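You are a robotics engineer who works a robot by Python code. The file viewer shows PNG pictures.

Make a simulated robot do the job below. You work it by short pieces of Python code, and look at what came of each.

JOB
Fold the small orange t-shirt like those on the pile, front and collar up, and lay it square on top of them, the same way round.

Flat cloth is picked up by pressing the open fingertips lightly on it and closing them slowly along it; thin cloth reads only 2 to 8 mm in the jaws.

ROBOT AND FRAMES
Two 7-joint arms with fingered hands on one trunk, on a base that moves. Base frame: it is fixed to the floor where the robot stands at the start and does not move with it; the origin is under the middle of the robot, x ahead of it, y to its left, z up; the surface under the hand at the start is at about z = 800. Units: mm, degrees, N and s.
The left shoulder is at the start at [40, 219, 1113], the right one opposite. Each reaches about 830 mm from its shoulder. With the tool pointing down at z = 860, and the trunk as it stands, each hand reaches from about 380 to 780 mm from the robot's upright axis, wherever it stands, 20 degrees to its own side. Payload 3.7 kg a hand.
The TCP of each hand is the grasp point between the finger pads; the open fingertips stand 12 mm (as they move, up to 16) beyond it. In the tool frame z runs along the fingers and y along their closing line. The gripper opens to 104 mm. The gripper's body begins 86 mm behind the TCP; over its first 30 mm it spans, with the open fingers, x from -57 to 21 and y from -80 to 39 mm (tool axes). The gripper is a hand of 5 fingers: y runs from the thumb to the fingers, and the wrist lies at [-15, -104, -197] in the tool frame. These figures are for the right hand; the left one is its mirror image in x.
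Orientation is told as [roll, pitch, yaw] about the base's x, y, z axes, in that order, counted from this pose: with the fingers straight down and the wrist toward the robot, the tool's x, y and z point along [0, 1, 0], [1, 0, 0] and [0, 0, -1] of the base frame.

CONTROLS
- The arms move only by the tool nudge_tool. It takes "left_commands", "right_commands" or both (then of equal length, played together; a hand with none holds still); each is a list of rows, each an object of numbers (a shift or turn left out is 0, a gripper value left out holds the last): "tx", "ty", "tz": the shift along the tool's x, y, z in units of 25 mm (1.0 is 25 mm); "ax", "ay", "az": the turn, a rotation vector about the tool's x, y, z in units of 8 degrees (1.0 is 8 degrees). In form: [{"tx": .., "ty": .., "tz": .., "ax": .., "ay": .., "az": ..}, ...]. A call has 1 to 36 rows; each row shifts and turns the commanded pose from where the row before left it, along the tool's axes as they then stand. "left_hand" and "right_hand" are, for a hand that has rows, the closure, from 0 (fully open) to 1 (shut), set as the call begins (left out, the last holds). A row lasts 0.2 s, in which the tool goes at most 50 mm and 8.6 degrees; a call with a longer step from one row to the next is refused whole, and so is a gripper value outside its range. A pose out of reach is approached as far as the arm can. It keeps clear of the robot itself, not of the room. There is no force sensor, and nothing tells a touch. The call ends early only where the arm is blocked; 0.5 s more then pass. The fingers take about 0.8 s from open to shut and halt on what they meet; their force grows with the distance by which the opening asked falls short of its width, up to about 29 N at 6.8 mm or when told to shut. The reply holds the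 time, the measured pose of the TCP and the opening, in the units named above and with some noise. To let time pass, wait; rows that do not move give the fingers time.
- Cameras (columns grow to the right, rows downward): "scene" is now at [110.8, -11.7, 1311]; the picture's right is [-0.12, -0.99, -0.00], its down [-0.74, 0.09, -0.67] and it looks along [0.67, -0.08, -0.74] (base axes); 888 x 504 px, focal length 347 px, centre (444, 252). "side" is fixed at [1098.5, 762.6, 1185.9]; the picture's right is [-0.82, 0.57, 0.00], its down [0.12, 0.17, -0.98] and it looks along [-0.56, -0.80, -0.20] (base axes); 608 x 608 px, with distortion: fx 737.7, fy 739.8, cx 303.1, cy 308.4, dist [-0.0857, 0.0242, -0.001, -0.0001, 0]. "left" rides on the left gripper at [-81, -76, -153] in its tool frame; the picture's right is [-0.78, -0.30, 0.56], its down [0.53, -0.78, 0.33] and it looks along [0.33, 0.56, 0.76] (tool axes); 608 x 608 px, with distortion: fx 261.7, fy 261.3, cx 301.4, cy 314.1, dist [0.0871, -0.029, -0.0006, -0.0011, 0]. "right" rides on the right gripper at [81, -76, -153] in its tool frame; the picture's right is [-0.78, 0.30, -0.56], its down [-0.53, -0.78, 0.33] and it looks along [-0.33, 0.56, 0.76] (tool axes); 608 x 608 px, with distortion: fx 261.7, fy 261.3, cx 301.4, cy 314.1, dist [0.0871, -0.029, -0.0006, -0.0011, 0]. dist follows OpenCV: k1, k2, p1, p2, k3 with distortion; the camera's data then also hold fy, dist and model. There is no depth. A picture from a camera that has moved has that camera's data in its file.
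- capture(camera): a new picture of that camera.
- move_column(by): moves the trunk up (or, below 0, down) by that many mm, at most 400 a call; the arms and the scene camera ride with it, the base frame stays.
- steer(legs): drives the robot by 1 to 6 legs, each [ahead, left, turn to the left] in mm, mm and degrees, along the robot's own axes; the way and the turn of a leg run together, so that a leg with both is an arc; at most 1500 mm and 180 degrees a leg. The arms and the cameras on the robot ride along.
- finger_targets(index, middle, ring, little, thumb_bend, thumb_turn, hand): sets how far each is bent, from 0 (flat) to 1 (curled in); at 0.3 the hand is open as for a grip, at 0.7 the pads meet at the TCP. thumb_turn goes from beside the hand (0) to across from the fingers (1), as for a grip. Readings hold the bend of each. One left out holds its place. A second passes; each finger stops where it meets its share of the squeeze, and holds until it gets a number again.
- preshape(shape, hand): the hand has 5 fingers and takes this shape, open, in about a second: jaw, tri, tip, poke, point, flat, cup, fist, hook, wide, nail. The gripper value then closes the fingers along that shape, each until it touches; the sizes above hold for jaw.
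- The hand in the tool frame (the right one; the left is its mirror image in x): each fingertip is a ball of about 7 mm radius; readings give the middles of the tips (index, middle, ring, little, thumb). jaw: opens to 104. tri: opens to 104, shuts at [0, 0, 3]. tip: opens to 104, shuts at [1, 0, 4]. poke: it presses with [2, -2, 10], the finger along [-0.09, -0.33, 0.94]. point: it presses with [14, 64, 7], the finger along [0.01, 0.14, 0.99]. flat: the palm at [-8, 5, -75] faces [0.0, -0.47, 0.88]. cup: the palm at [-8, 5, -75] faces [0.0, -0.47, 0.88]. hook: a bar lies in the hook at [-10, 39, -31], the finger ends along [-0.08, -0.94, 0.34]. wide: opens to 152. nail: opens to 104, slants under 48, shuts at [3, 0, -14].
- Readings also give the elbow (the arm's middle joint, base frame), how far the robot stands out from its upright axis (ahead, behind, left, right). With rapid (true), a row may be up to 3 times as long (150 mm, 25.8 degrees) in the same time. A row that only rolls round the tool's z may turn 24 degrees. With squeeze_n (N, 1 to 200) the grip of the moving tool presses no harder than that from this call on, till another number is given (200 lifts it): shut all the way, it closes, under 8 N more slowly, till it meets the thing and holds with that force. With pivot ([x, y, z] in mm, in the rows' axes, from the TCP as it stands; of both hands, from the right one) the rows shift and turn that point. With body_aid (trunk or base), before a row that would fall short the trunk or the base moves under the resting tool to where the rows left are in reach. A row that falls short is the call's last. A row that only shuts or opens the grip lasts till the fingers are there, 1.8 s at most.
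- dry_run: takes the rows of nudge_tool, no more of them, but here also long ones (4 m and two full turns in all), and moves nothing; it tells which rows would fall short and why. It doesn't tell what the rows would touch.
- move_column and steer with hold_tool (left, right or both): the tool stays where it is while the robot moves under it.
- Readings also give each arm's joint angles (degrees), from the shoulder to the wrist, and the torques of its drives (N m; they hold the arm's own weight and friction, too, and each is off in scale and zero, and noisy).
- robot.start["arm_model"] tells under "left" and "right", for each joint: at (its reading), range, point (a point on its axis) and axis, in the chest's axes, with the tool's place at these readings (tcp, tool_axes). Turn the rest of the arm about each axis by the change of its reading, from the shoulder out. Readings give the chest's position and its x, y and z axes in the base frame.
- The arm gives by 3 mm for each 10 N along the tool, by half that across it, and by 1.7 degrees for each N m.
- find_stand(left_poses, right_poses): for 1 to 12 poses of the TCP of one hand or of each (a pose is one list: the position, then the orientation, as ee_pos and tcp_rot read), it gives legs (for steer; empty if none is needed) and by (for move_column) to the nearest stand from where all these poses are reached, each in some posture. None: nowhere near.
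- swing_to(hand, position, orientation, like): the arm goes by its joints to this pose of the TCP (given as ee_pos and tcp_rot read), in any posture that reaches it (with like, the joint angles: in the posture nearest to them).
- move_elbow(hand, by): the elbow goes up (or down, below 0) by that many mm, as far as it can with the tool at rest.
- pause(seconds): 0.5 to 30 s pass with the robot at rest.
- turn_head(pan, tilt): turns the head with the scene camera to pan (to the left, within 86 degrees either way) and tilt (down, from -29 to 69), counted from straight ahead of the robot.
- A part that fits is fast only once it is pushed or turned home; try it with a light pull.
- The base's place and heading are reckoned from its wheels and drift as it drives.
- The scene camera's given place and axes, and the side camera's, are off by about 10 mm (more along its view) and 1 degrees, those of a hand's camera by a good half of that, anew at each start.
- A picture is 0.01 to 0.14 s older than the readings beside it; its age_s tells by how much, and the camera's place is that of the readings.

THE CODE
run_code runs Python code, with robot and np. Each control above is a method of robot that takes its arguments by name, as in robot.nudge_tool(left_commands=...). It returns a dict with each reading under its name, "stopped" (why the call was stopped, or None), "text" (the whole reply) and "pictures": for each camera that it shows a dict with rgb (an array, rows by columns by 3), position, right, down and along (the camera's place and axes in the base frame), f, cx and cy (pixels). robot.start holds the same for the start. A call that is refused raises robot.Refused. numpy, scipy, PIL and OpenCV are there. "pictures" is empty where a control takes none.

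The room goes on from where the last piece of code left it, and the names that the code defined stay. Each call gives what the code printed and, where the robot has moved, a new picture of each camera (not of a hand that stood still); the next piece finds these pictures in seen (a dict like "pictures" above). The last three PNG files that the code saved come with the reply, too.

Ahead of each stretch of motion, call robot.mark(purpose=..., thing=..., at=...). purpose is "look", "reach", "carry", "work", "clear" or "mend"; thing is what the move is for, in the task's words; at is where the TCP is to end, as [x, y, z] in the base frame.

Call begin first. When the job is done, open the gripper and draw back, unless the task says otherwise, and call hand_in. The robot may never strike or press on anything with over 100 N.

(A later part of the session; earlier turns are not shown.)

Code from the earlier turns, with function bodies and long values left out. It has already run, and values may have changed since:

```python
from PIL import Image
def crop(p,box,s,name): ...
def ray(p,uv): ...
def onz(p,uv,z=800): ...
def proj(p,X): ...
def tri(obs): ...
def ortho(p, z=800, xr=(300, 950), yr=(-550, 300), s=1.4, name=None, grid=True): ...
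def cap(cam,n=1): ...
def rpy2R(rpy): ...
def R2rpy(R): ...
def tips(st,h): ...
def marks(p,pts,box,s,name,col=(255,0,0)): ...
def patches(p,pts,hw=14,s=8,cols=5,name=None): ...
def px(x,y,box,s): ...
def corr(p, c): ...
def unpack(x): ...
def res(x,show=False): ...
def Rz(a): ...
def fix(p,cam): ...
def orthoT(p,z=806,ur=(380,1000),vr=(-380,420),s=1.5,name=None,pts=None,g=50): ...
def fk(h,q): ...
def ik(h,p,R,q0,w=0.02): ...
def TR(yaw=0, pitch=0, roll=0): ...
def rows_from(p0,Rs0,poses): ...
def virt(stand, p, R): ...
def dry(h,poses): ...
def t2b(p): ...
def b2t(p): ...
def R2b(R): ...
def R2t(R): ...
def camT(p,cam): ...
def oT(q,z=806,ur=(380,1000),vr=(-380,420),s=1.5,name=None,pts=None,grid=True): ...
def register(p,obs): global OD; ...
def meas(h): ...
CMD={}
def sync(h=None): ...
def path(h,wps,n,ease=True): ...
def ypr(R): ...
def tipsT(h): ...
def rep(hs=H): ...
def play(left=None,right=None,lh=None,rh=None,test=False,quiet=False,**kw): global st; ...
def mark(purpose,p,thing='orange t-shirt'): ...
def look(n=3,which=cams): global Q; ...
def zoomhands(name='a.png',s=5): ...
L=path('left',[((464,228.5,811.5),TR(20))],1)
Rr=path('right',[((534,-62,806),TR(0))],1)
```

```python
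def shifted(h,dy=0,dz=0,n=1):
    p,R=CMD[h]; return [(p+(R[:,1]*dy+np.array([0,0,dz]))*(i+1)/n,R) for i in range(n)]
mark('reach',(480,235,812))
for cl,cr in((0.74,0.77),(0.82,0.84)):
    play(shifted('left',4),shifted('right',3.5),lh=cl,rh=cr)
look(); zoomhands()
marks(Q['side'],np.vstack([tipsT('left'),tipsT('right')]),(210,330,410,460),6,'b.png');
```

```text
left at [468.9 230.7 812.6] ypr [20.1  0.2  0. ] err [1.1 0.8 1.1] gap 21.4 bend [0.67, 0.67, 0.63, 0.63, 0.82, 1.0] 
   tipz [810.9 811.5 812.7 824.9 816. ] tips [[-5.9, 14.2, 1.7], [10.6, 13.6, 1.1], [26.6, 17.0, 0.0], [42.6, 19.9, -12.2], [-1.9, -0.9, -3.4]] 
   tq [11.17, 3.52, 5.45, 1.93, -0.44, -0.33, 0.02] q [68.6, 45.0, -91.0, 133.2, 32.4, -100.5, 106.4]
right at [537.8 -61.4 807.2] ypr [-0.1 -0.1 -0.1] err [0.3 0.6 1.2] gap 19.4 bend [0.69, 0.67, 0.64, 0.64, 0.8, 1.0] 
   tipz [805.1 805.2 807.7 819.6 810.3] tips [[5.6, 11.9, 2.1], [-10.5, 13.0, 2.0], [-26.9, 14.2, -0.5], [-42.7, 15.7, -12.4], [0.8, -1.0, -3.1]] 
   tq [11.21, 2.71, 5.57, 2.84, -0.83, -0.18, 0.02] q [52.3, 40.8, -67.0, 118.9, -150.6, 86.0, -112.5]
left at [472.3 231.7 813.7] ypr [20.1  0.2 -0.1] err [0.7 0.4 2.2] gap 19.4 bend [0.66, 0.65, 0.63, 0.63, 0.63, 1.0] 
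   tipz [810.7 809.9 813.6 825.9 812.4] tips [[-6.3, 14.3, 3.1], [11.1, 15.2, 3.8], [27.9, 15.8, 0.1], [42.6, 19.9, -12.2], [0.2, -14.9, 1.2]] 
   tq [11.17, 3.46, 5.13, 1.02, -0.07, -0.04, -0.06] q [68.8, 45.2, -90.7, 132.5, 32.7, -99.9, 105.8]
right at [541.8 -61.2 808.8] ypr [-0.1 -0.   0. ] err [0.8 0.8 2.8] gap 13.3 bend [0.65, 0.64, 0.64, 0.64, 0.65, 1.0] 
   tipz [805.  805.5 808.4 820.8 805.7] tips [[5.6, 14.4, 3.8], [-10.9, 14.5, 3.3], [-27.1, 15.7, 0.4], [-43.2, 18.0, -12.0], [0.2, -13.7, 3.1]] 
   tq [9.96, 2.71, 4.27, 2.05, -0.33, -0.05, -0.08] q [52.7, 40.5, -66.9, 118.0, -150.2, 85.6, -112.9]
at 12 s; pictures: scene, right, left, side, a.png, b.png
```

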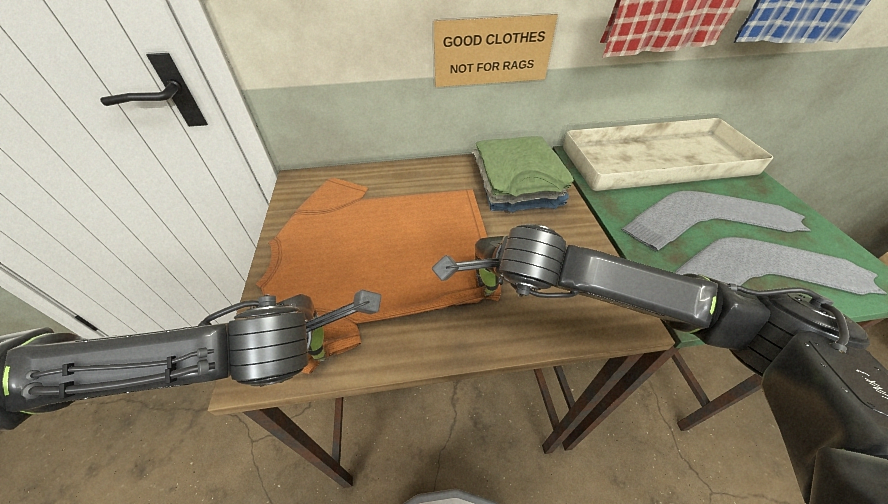

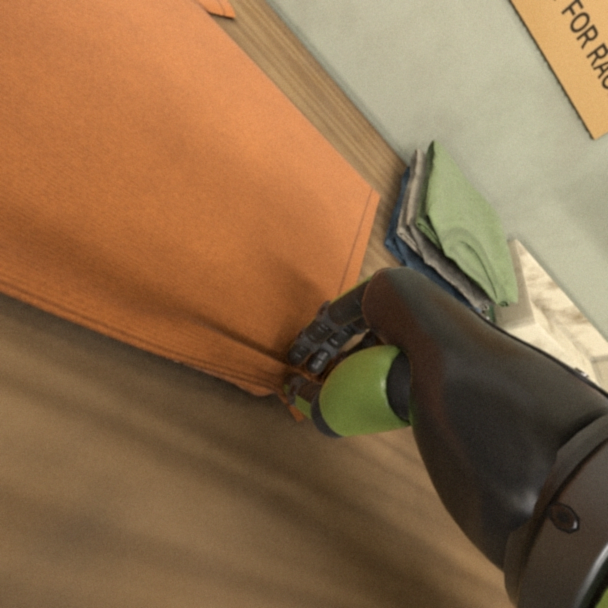

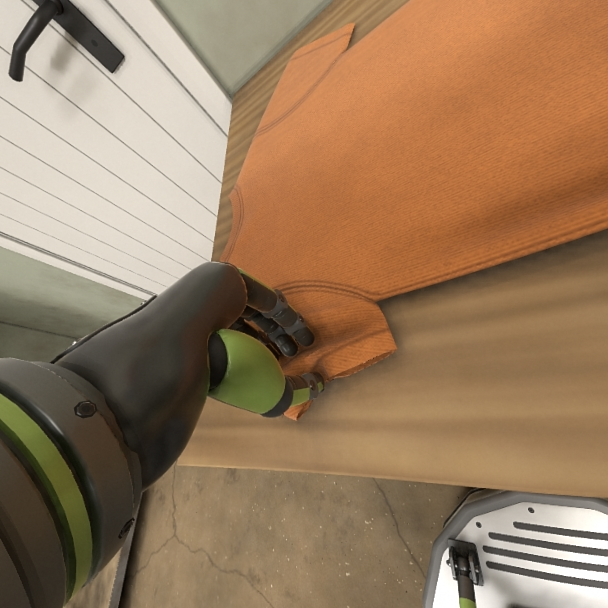

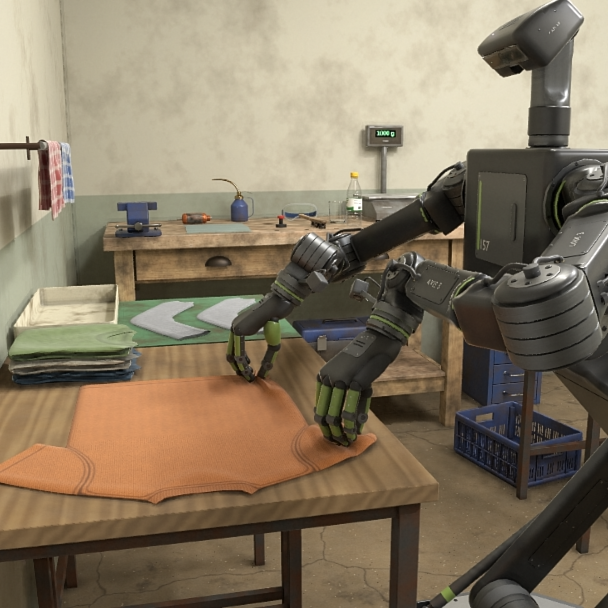

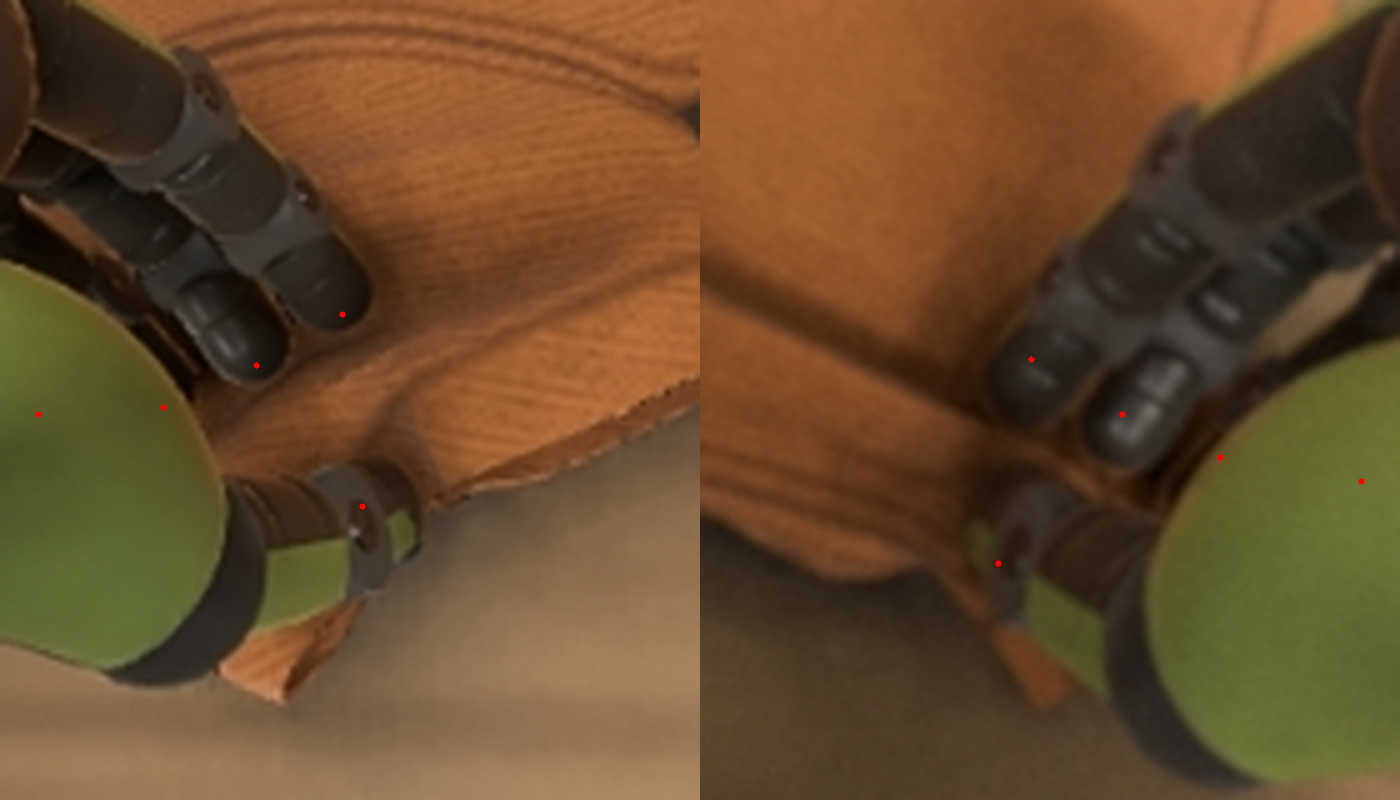

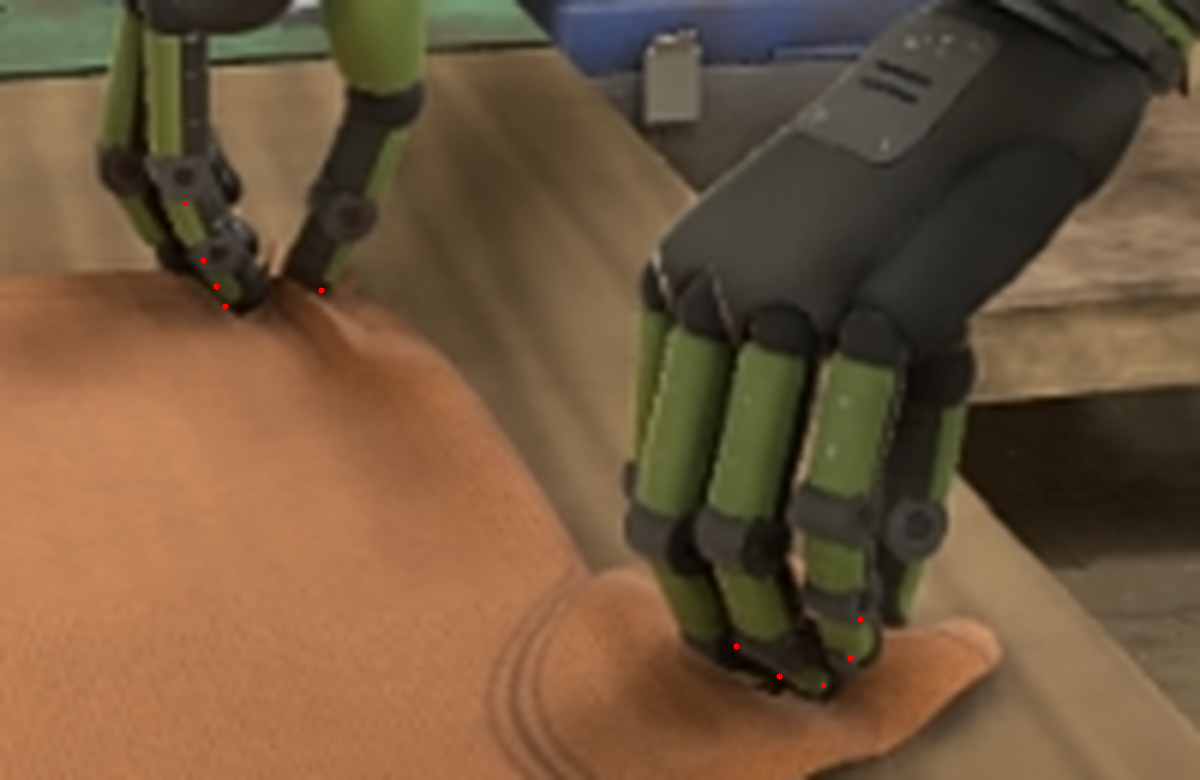

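```python
play(shifted('left',3,n=2),shifted('right',2,n=2),lh=0.91,rh=0.92)
play(shifted('left',3,n=2),shifted('right',2,n=2),lh=1,rh=1)
mark('work',(720,232,830))
L=path('left',[((484,234,848),TR(18))],4); Rr=path('right',[((550,-62,830),TR(0))],4)
play(L,Rr)
look(); zoomhands()
marks(Q['side'],np.vstack([tipsT('left'),tipsT('right')]),(210,330,410,480),6,'b.png');
```

```text
left at [474.3 232.8 813.2] ypr [20.1  0.2  0. ] err [-0.   0.5  1.7] gap 10.9 bend [0.68, 0.7, 0.69, 0.69, 0.69, 1.0] 
   tipz [809.7 811.9 813.1 825.6 814.1] tips [[-5.7, 10.9, 3.5], [10.9, 9.4, 1.3], [27.2, 9.5, 0.1], [41.5, 10.8, -12.4], [-1.2, -2.2, -0.9]] 
   tq [12.08, 2.9, 5.78, 0.9, -0.36, -0.23, -0.07] q [68.8, 45.4, -90.6, 132.1, 32.7, -99.4, 105.4]
right at [543.6 -61.8 807.5] ypr [-0.1 -0.  -0.1] err [0.6 0.2 1.5] gap 8.2 bend [0.7, 0.69, 0.7, 0.7, 0.67, 1.0] 
   tipz [804.6 804.5 808.5 819.6 806.2] tips [[6.2, 8.9, 2.9], [-11.5, 8.8, 3.0], [-27.2, 5.0, -1.0], [-43.3, 7.7, -12.0], [0.7, -7.1, 1.3]] 
   tq [11.13, 2.69, 4.72, 1.61, -0.65, -0.22, -0.11] q [51.6, 40.1, -65.7, 117.5, -150.7, 85.8, -113.9]
left at [477.6 233.7 813.8] ypr [20.   0.2 -0. ] err [0.4 0.4 2.3] gap 5.1 bend [0.68, 0.7, 0.7, 0.7, 0.7, 1.0] 
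   tipz [809.2 811.2 814.  824.8 813.3] tips [[-3.5, 10.3, 4.6], [12.1, 9.0, 2.6], [27.1, 6.1, -0.2], [43.1, 7.6, -11.0], [0.7, -2.1, 0.5]] 
   tq [11.23, 3.07, 5.12, 1.09, -0.21, 0.09, -0.05] q [68.9, 45.6, -90.4, 131.6, 32.8, -98.9, 104.9]
right at [544.9 -61.7 807.8] ypr [-0.1 -0.  -0.1] err [-0.1  0.3  1.8] gap 1.7 bend [0.7, 0.71, 0.71, 0.71, 0.69, 1.0] 
   tipz [803.4 805.7 807.8 819.9 806.9] tips [[5.1, 7.2, 4.4], [-10.7, 5.2, 2.1], [-26.7, 3.1, 0.0], [-43.2, 5.2, -12.0], [0.0, -5.3, 0.9]] 
   tq [11.1, 3.08, 5.08, 2.03, -0.68, -0.15, -0.12] q [51.8, 40.0, -65.7, 117.2, -150.6, 85.6, -114.1]
left at [483.7 235.1 847.9] ypr [18.1 -0.1  0.2] err [-0.3  1.1 -0.1] gap 2.4 bend [0.7, 0.7, 0.71, 0.71, 0.73, 1.0] 
   tipz [844.5 845.2 847.8 859.2 848.3] tips [[-13.8, 7.5, 3.3], [11.3, 8.1, 2.7], [26.4, 4.2, 0.2], [42.5, 6.0, -11.2], [-1.7, 1.0, -0.4]] 
   tq [13.13, 2.18, 6.73, 1.46, -0.77, -0.19, 0.05] q [73.4, 46.6, -87.5, 132.9, 39.0, -99.5, 101.4]
right at [550.6 -61.1 830.5] ypr [-0.1 -0.1 -0.1] err [0.6 0.9 0.5] gap 0.0 bend [0.69, 0.71, 0.71, 0.71, 0.72, 1.0] 
   tipz [826.2 827.3 829.5 842.3 830.8] tips [[7.1, 7.1, 4.3], [-10.6, 3.3, 3.2], [-27.0, 0.9, 1.0], [-43.4, 3.1, -11.7], [-0.2, -1.0, -0.3]] 
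   tq [12.5, 2.72, 5.82, 3.08, -0.83, -0.34, -0.06] q [54.4, 39.6, -64.4, 117.6, -147.7, 87.9, -114.9]
at 18 s; pictures: scene, right, left, side, a.png, b.png
```

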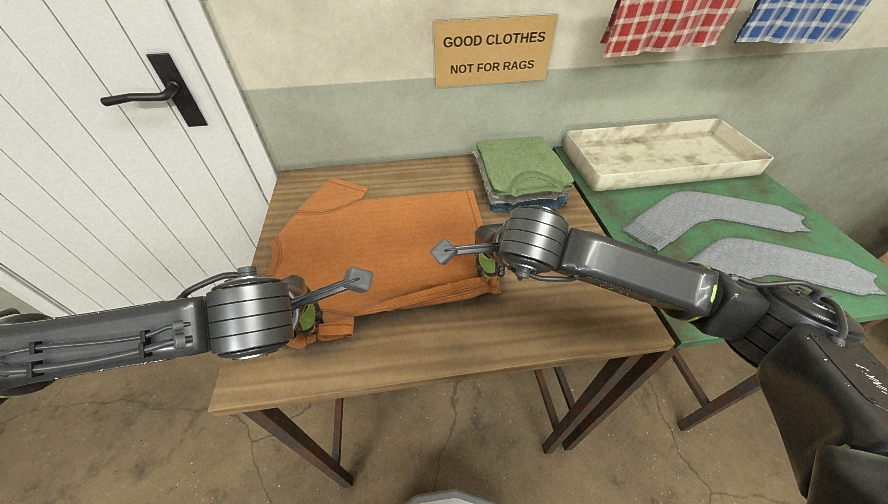

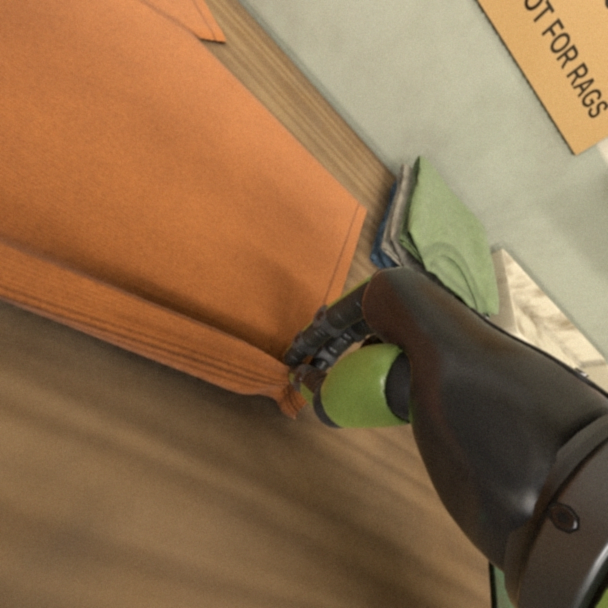

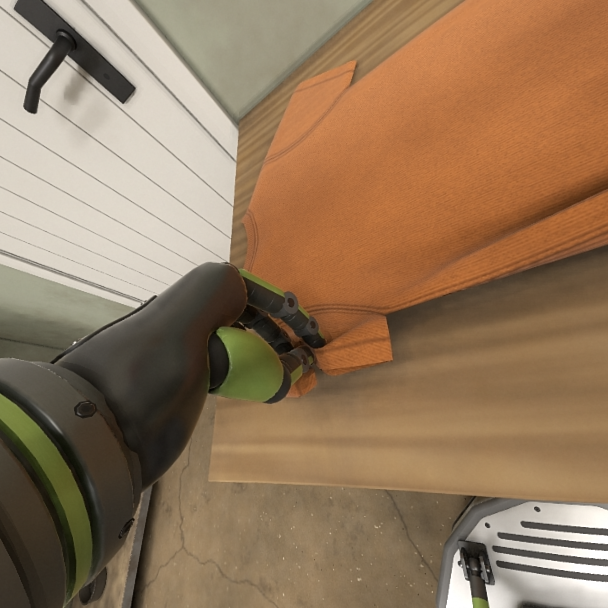

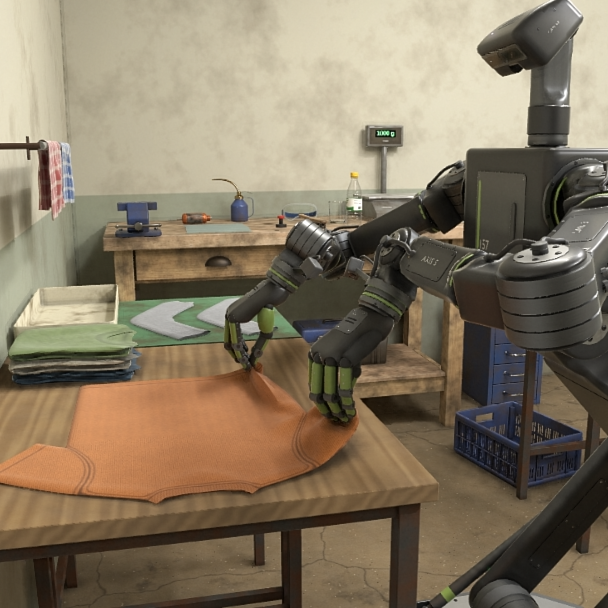

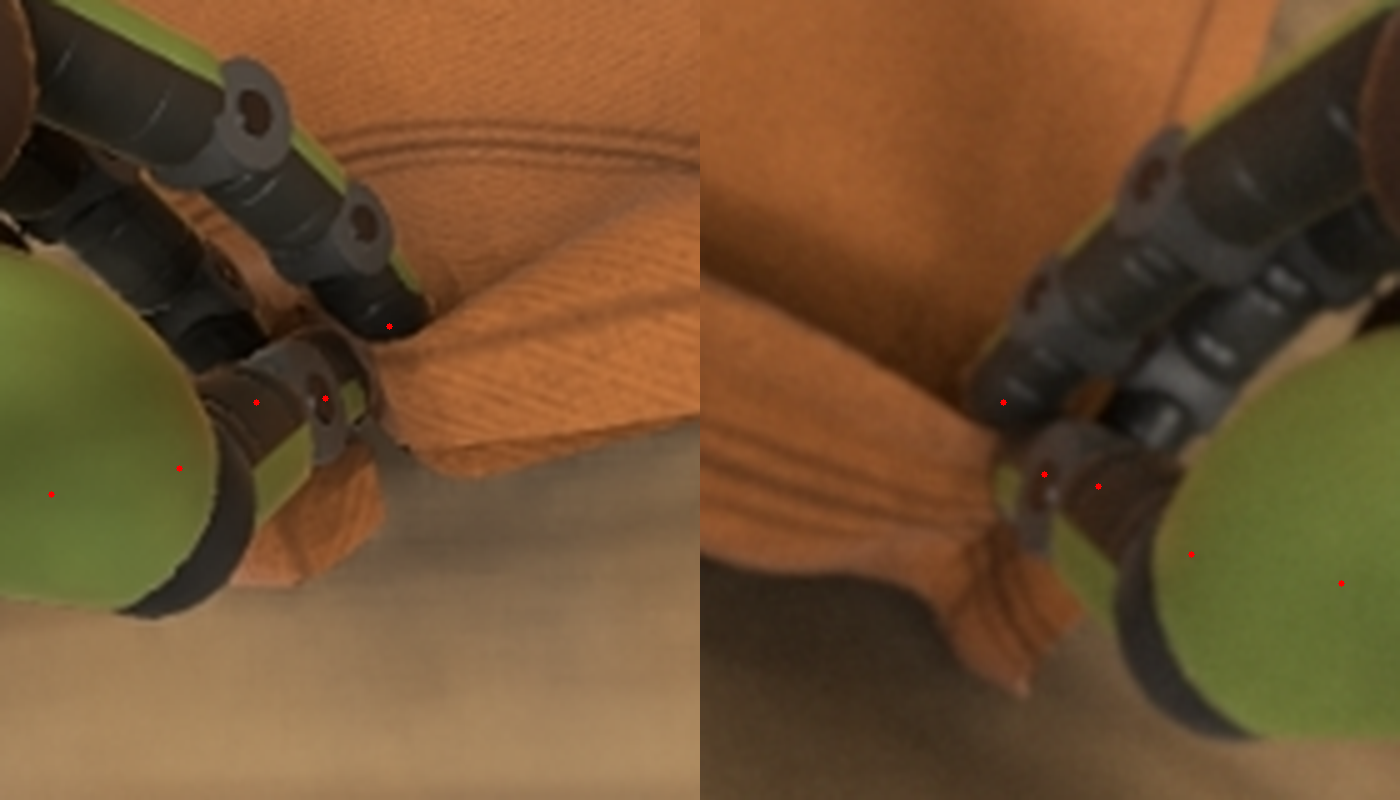

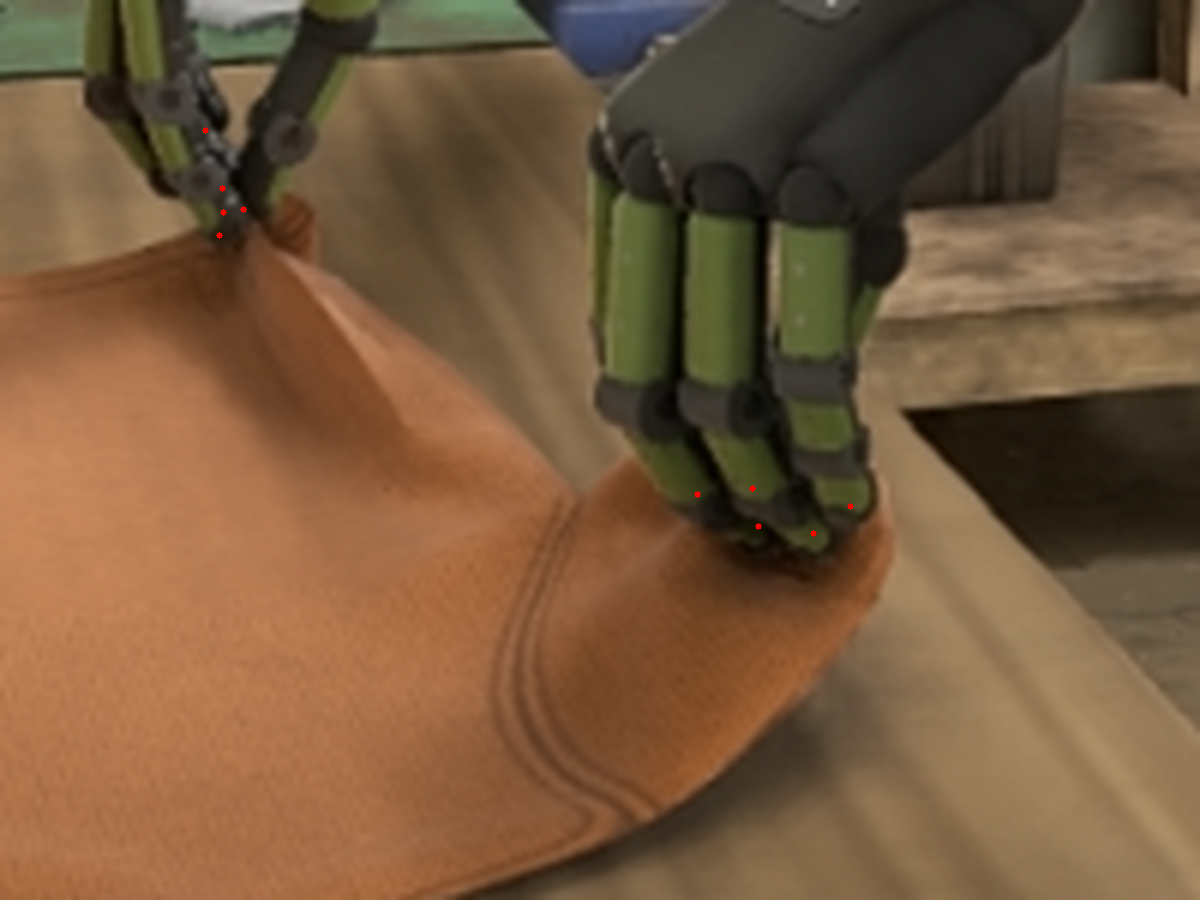

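```python
def arc(c,r,a): return c-r*np.cos(np.radians(a)),808+r*np.sin(np.radians(a))
wl=[];wr=[]
for a,yaw,pit,rl,rr in((50,12,-4,112,50),(90,0,-12,108,50),(125,-9,-21,102,48)):
    u,z=arc(590,rl,a); wl.append(((u,234,z),TR(yaw,pit)))
    u,z=arc(590,rr,a); wr.append(((u,-62,z),TR(0,pit*1.2)))
print(wl,wr)
L=path('left',wl,12); Rr=path('right',wr,12)
if play(L,Rr,test=True): play(L,Rr)
look()
oT(Q['scene'],name='a.png')
crop(Q['side'],(100,300,400,520),4,'b.png')
```

```text
[((np.float64(518.0077877151076), 234, np.float64(893.7969776293255)), array([[-0.21,  0.98, -0.07],
       [ 0.98,  0.21, -0.01],
       [ 0.  , -0.07, -1.  ]])), ((np.float64(590.0), 234, np.float64(916.0)), array([[ 0.  ,  0.98, -0.21],
       [ 1.  ,  0.  ,  0.  ],
       [ 0.  , -0.21, -0.98]])), ((np.float64(648.5047965078068), 234, np.float64(891.5535085174772)), array([[ 0.16,  0.92, -0.35],
       [ 0.99, -0.15,  0.06],
       [ 0.  , -0.36, -0.93]]))] [((np.float64(557.8606195156731), -62, np.float64(846.3022221559489)), array([[ 0.  ,  1.  , -0.08],
       [ 1.  ,  0.  ,  0.  ],
       [ 0.  , -0.08, -1.  ]])), ((np.float64(590.0), -62, np.float64(858.0)), array([[ 0.  ,  0.97, -0.25],
       [ 1.  ,  0.  ,  0.  ],
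       [ 0.  , -0.25, -0.97]])), ((np.float64(617.5316689448503), -62, np.float64(847.3192981258716)), array([[ 0.  ,  0.9 , -0.43],
       [ 1.  ,  0.  ,  0.  ],
       [ 0.  , -0.43, -0.9 ]]))]
every row is in reach
left at [648.7 233.9 891.5] ypr [ -9.2 -20.9  -0.2] err [ 0.2 -0.1 -0.1] gap 2.0 bend [0.7, 0.69, 0.71, 0.71, 0.75, 1.0] 
   tipz [887.  886.1 889.7 899.7 891.9] tips [[-14.3, 5.2, 2.9], [10.9, 8.5, 2.5], [26.4, 4.2, 0.2], [42.5, 6.0, -11.2], [-1.6, 4.0, -2.0]] 
   tq [18.8, 1.37, 7.58, 0.4, -0.22, 0.33, 0.01] q [83.5, 31.9, -78.6, 75.9, 73.5, -82.8, 34.7]
right at [617.8 -61.4 848. ] ypr [ -0.  -25.    0.1] err [0.3 0.6 0.7] gap 0.0 bend [0.68, 0.71, 0.71, 0.71, 0.73, 1.0] 
   tipz [840.7 843.8 847.2 857.2 848.7] tips [[6.8, 7.4, 4.6], [-11.2, 4.3, 2.6], [-26.9, -0.1, 0.9], [-43.4, 3.1, -11.7], [-0.2, -1.0, -0.3]] 
   tq [16.0, 1.98, 5.81, 2.63, -0.37, -0.24, -0.05] q [68.2, 24.9, -61.4, 78.3, -122.3, 94.6, -136.4]
at 22 s; pictures: scene, right, left, side, a.png, b.png
```

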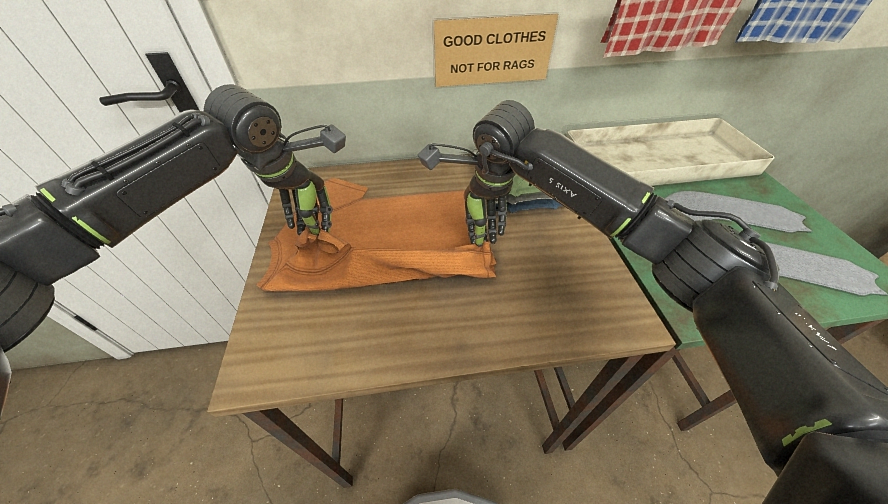

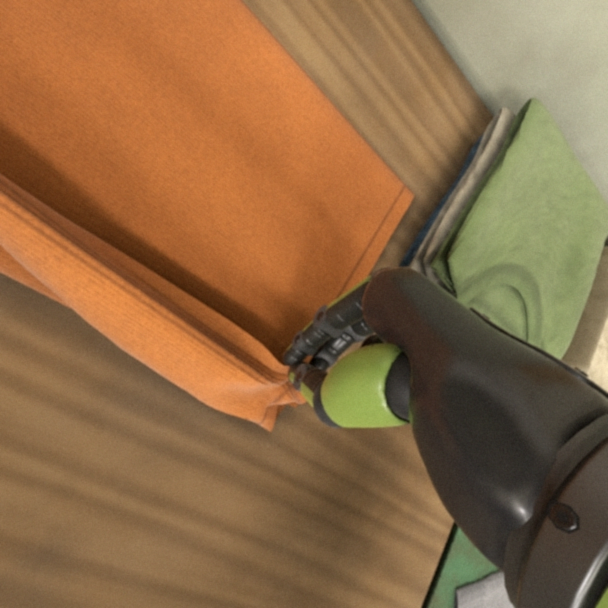

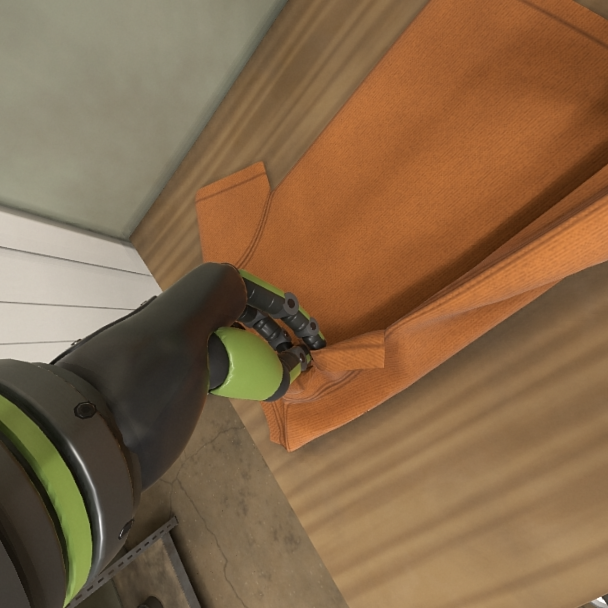

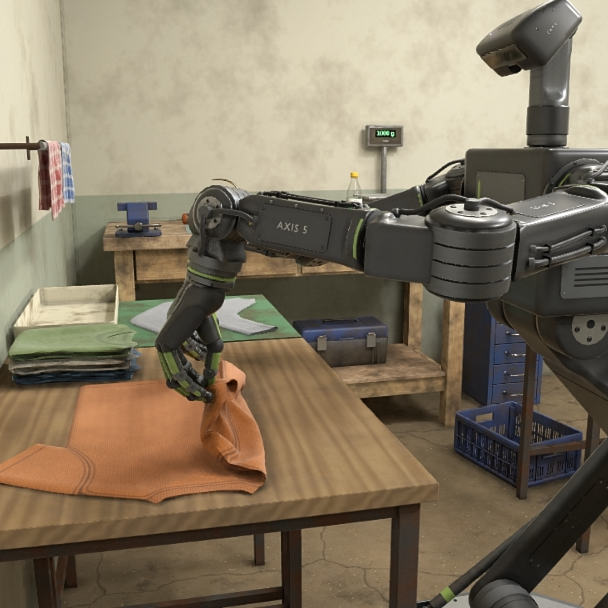

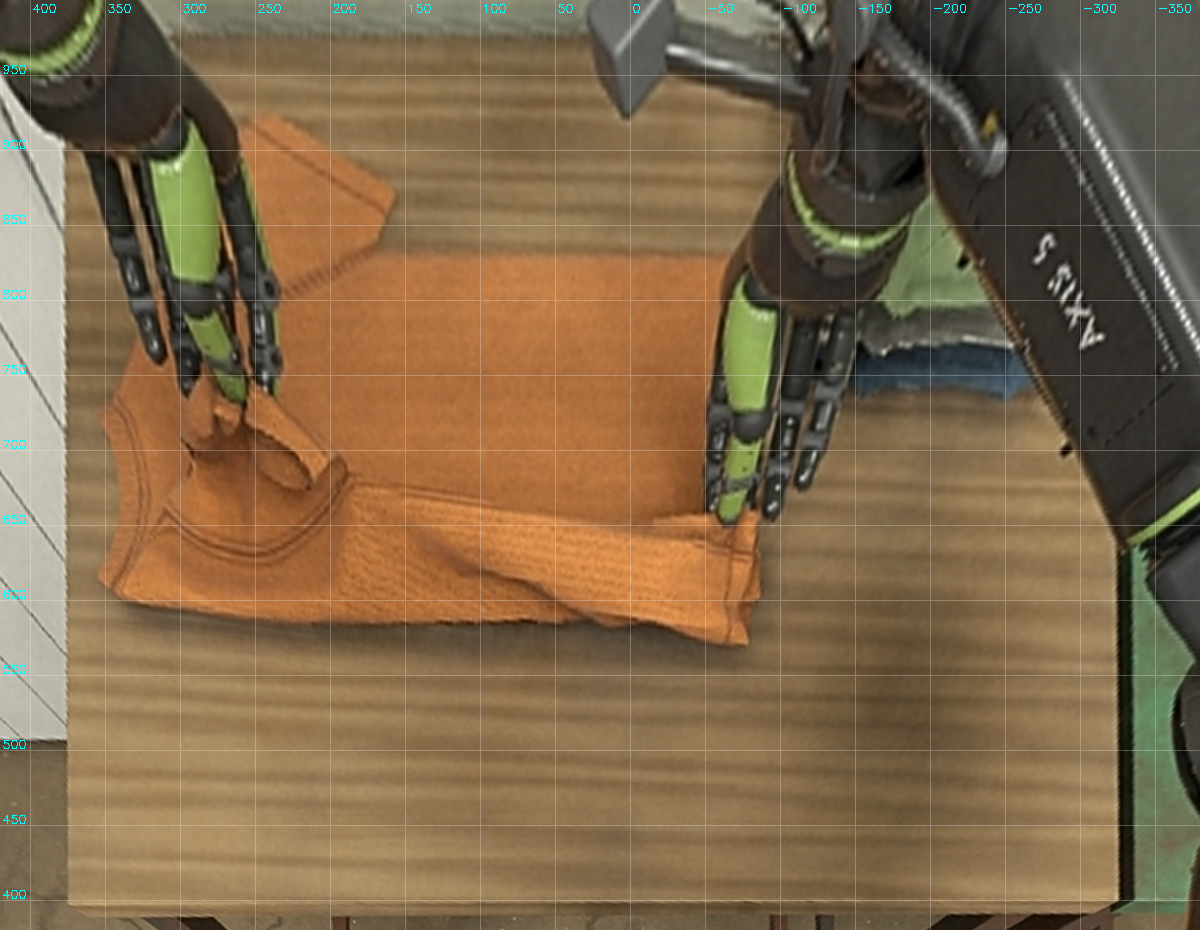

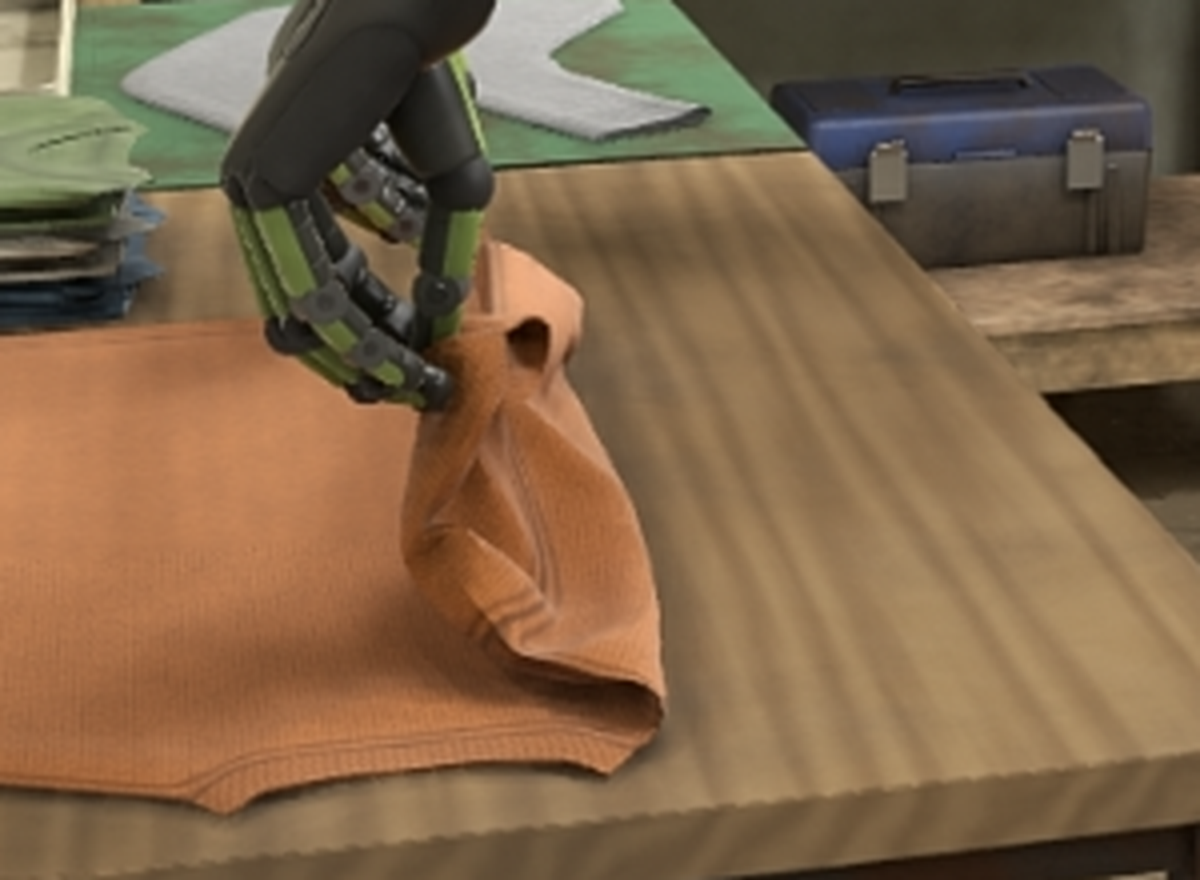

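```python
crop(Q['scene'],(245,200,515,305),5.2,'a.png')
crop(Q['right'],(120,270,360,460),5,'b.png')
crop(Q['left'],(230,270,470,470),5,'c.png')
```

```text
at 22 s; pictures: a.png, b.png, c.png
```

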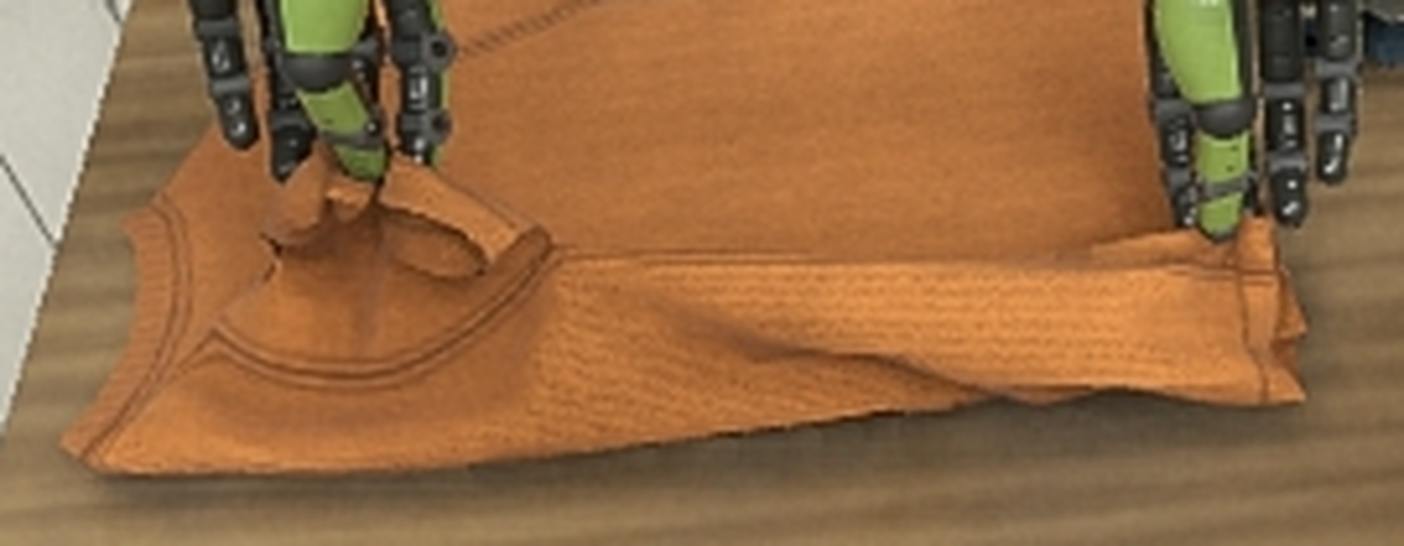

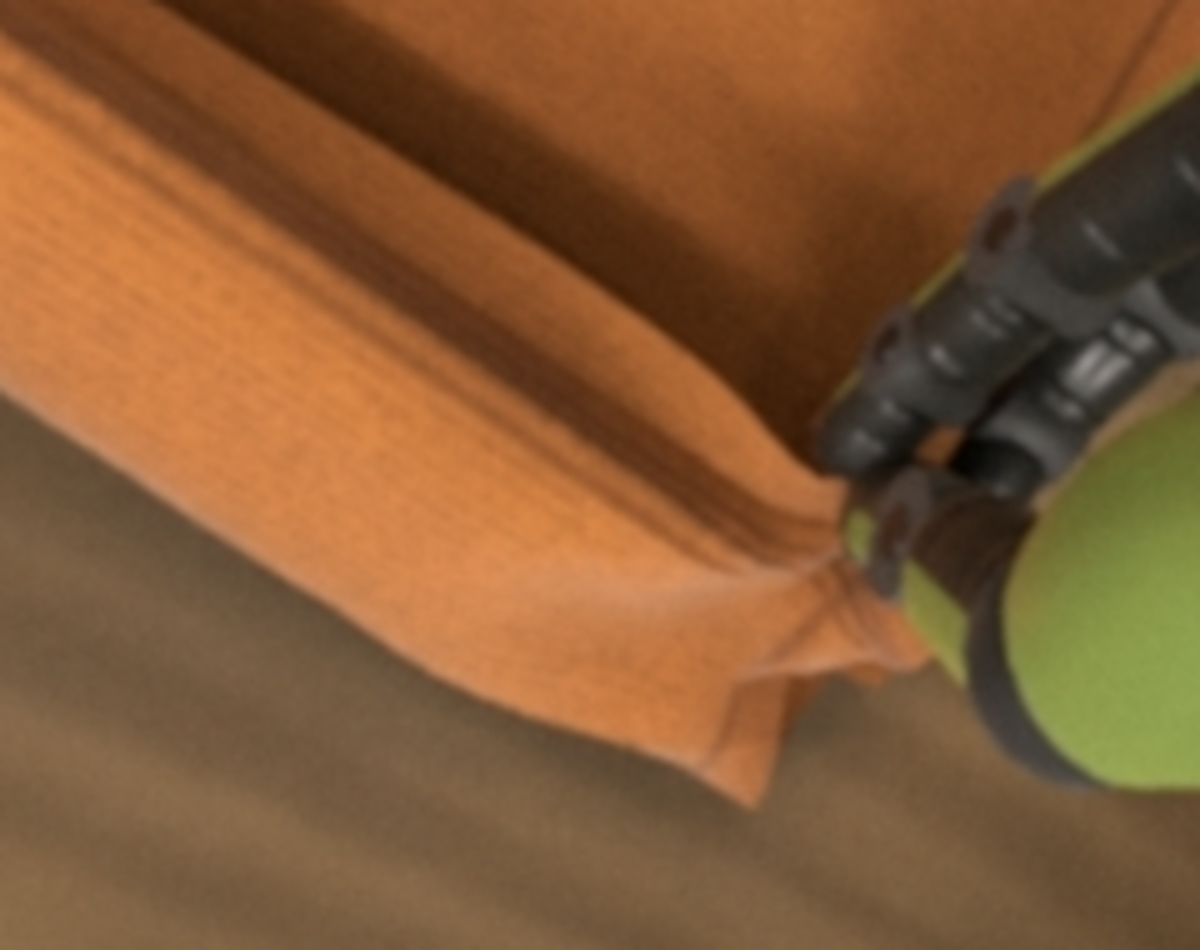

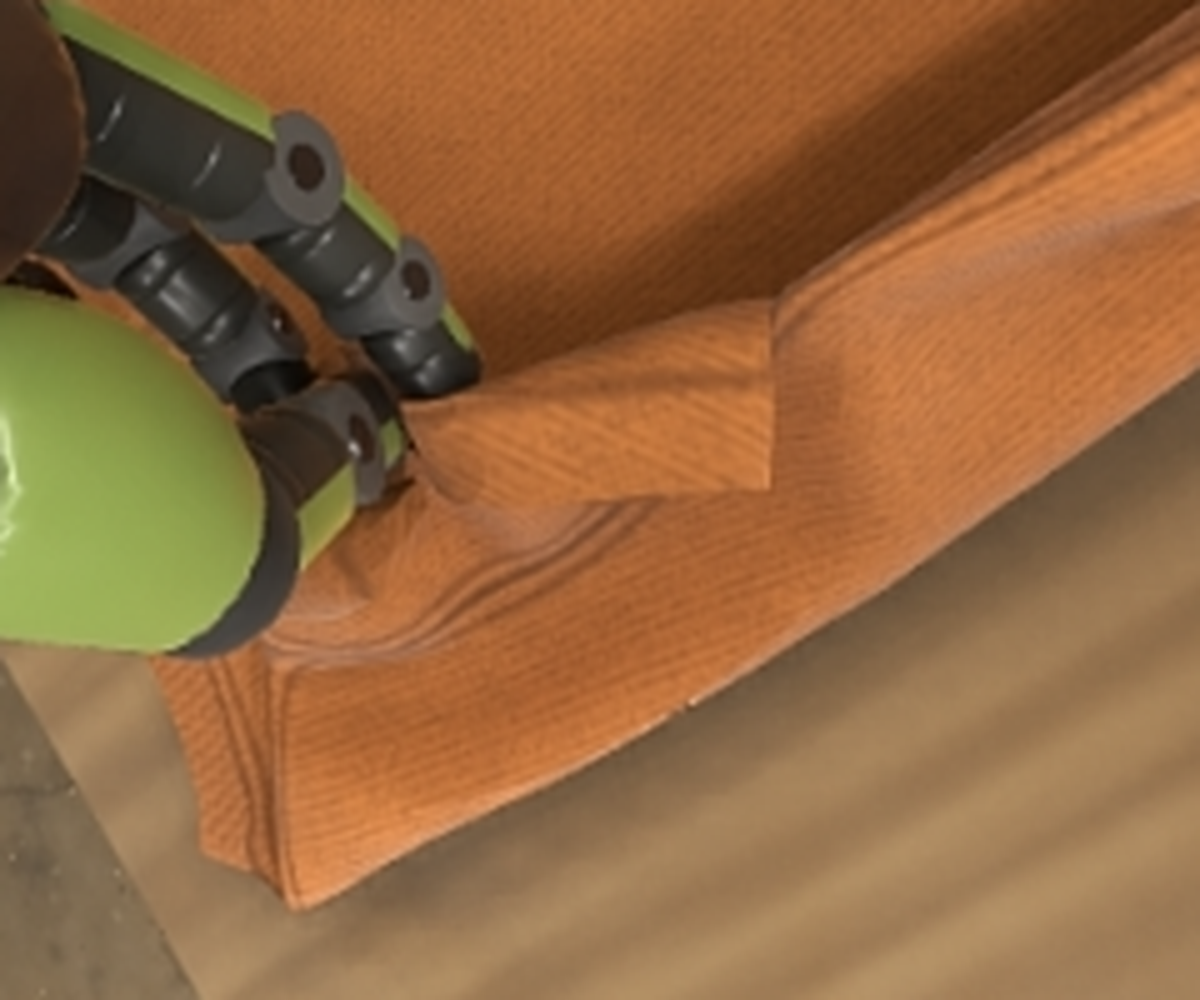

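```python
L=path('left',[((672,234,866),TR(-14,-27)),((688,234,836),TR(-18,-32))],7); Rr=path('right',[((632,-62,839),TR(0,-31)),((642,-62,829),TR(0,-36))],7)
if play(L,Rr,test=True): play(L,Rr)
look()
oT(Q['scene'],z=815,ur=(500,980),vr=(-200,400),s=2.2,name='a.png')
crop(Q['side'],(60,300,360,520),4,'b.png')
```

```text
every row is in reach
left at [688.  234.2 836.3] ypr [-18.  -31.8   0.1] err [-0.   0.2  0.3] gap 1.4 bend [0.71, 0.68, 0.71, 0.71, 0.76, 1.0] 
   tipz [831.6 827.3 834.  843.7 835.6] tips [[-12.6, 3.8, 3.1], [11.7, 9.6, 4.7], [26.4, 4.2, 0.2], [43.2, 6.0, -12.3], [0.1, 4.5, -2.0]] 
   tq [20.91, 1.96, 5.17, 1.05, -0.03, 0.12, 0.04] q [81.8, 13.3, -79.4, 37.1, 77.6, -83.5, 5.8]
right at [642.3 -61.3 829.9] ypr [  0.1 -35.9   0.1] err [0.3 0.7 0.9] gap 0.0 bend [0.68, 0.71, 0.71, 0.71, 0.73, 1.0] 
   tipz [821.8 825.3 829.2 837.5 830.7] tips [[6.8, 7.4, 4.6], [-11.2, 4.3, 2.6], [-26.9, -0.1, 0.9], [-43.4, 3.1, -11.7], [-0.2, -1.0, -0.3]] 
   tq [18.01, 1.77, 4.57, 2.33, -0.12, -0.1, -0.07] q [72.7, 14.6, -62.8, 51.9, -117.8, 95.4, -149.1]
at 25 s; pictures: scene, right, left, side, a.png, b.png
```

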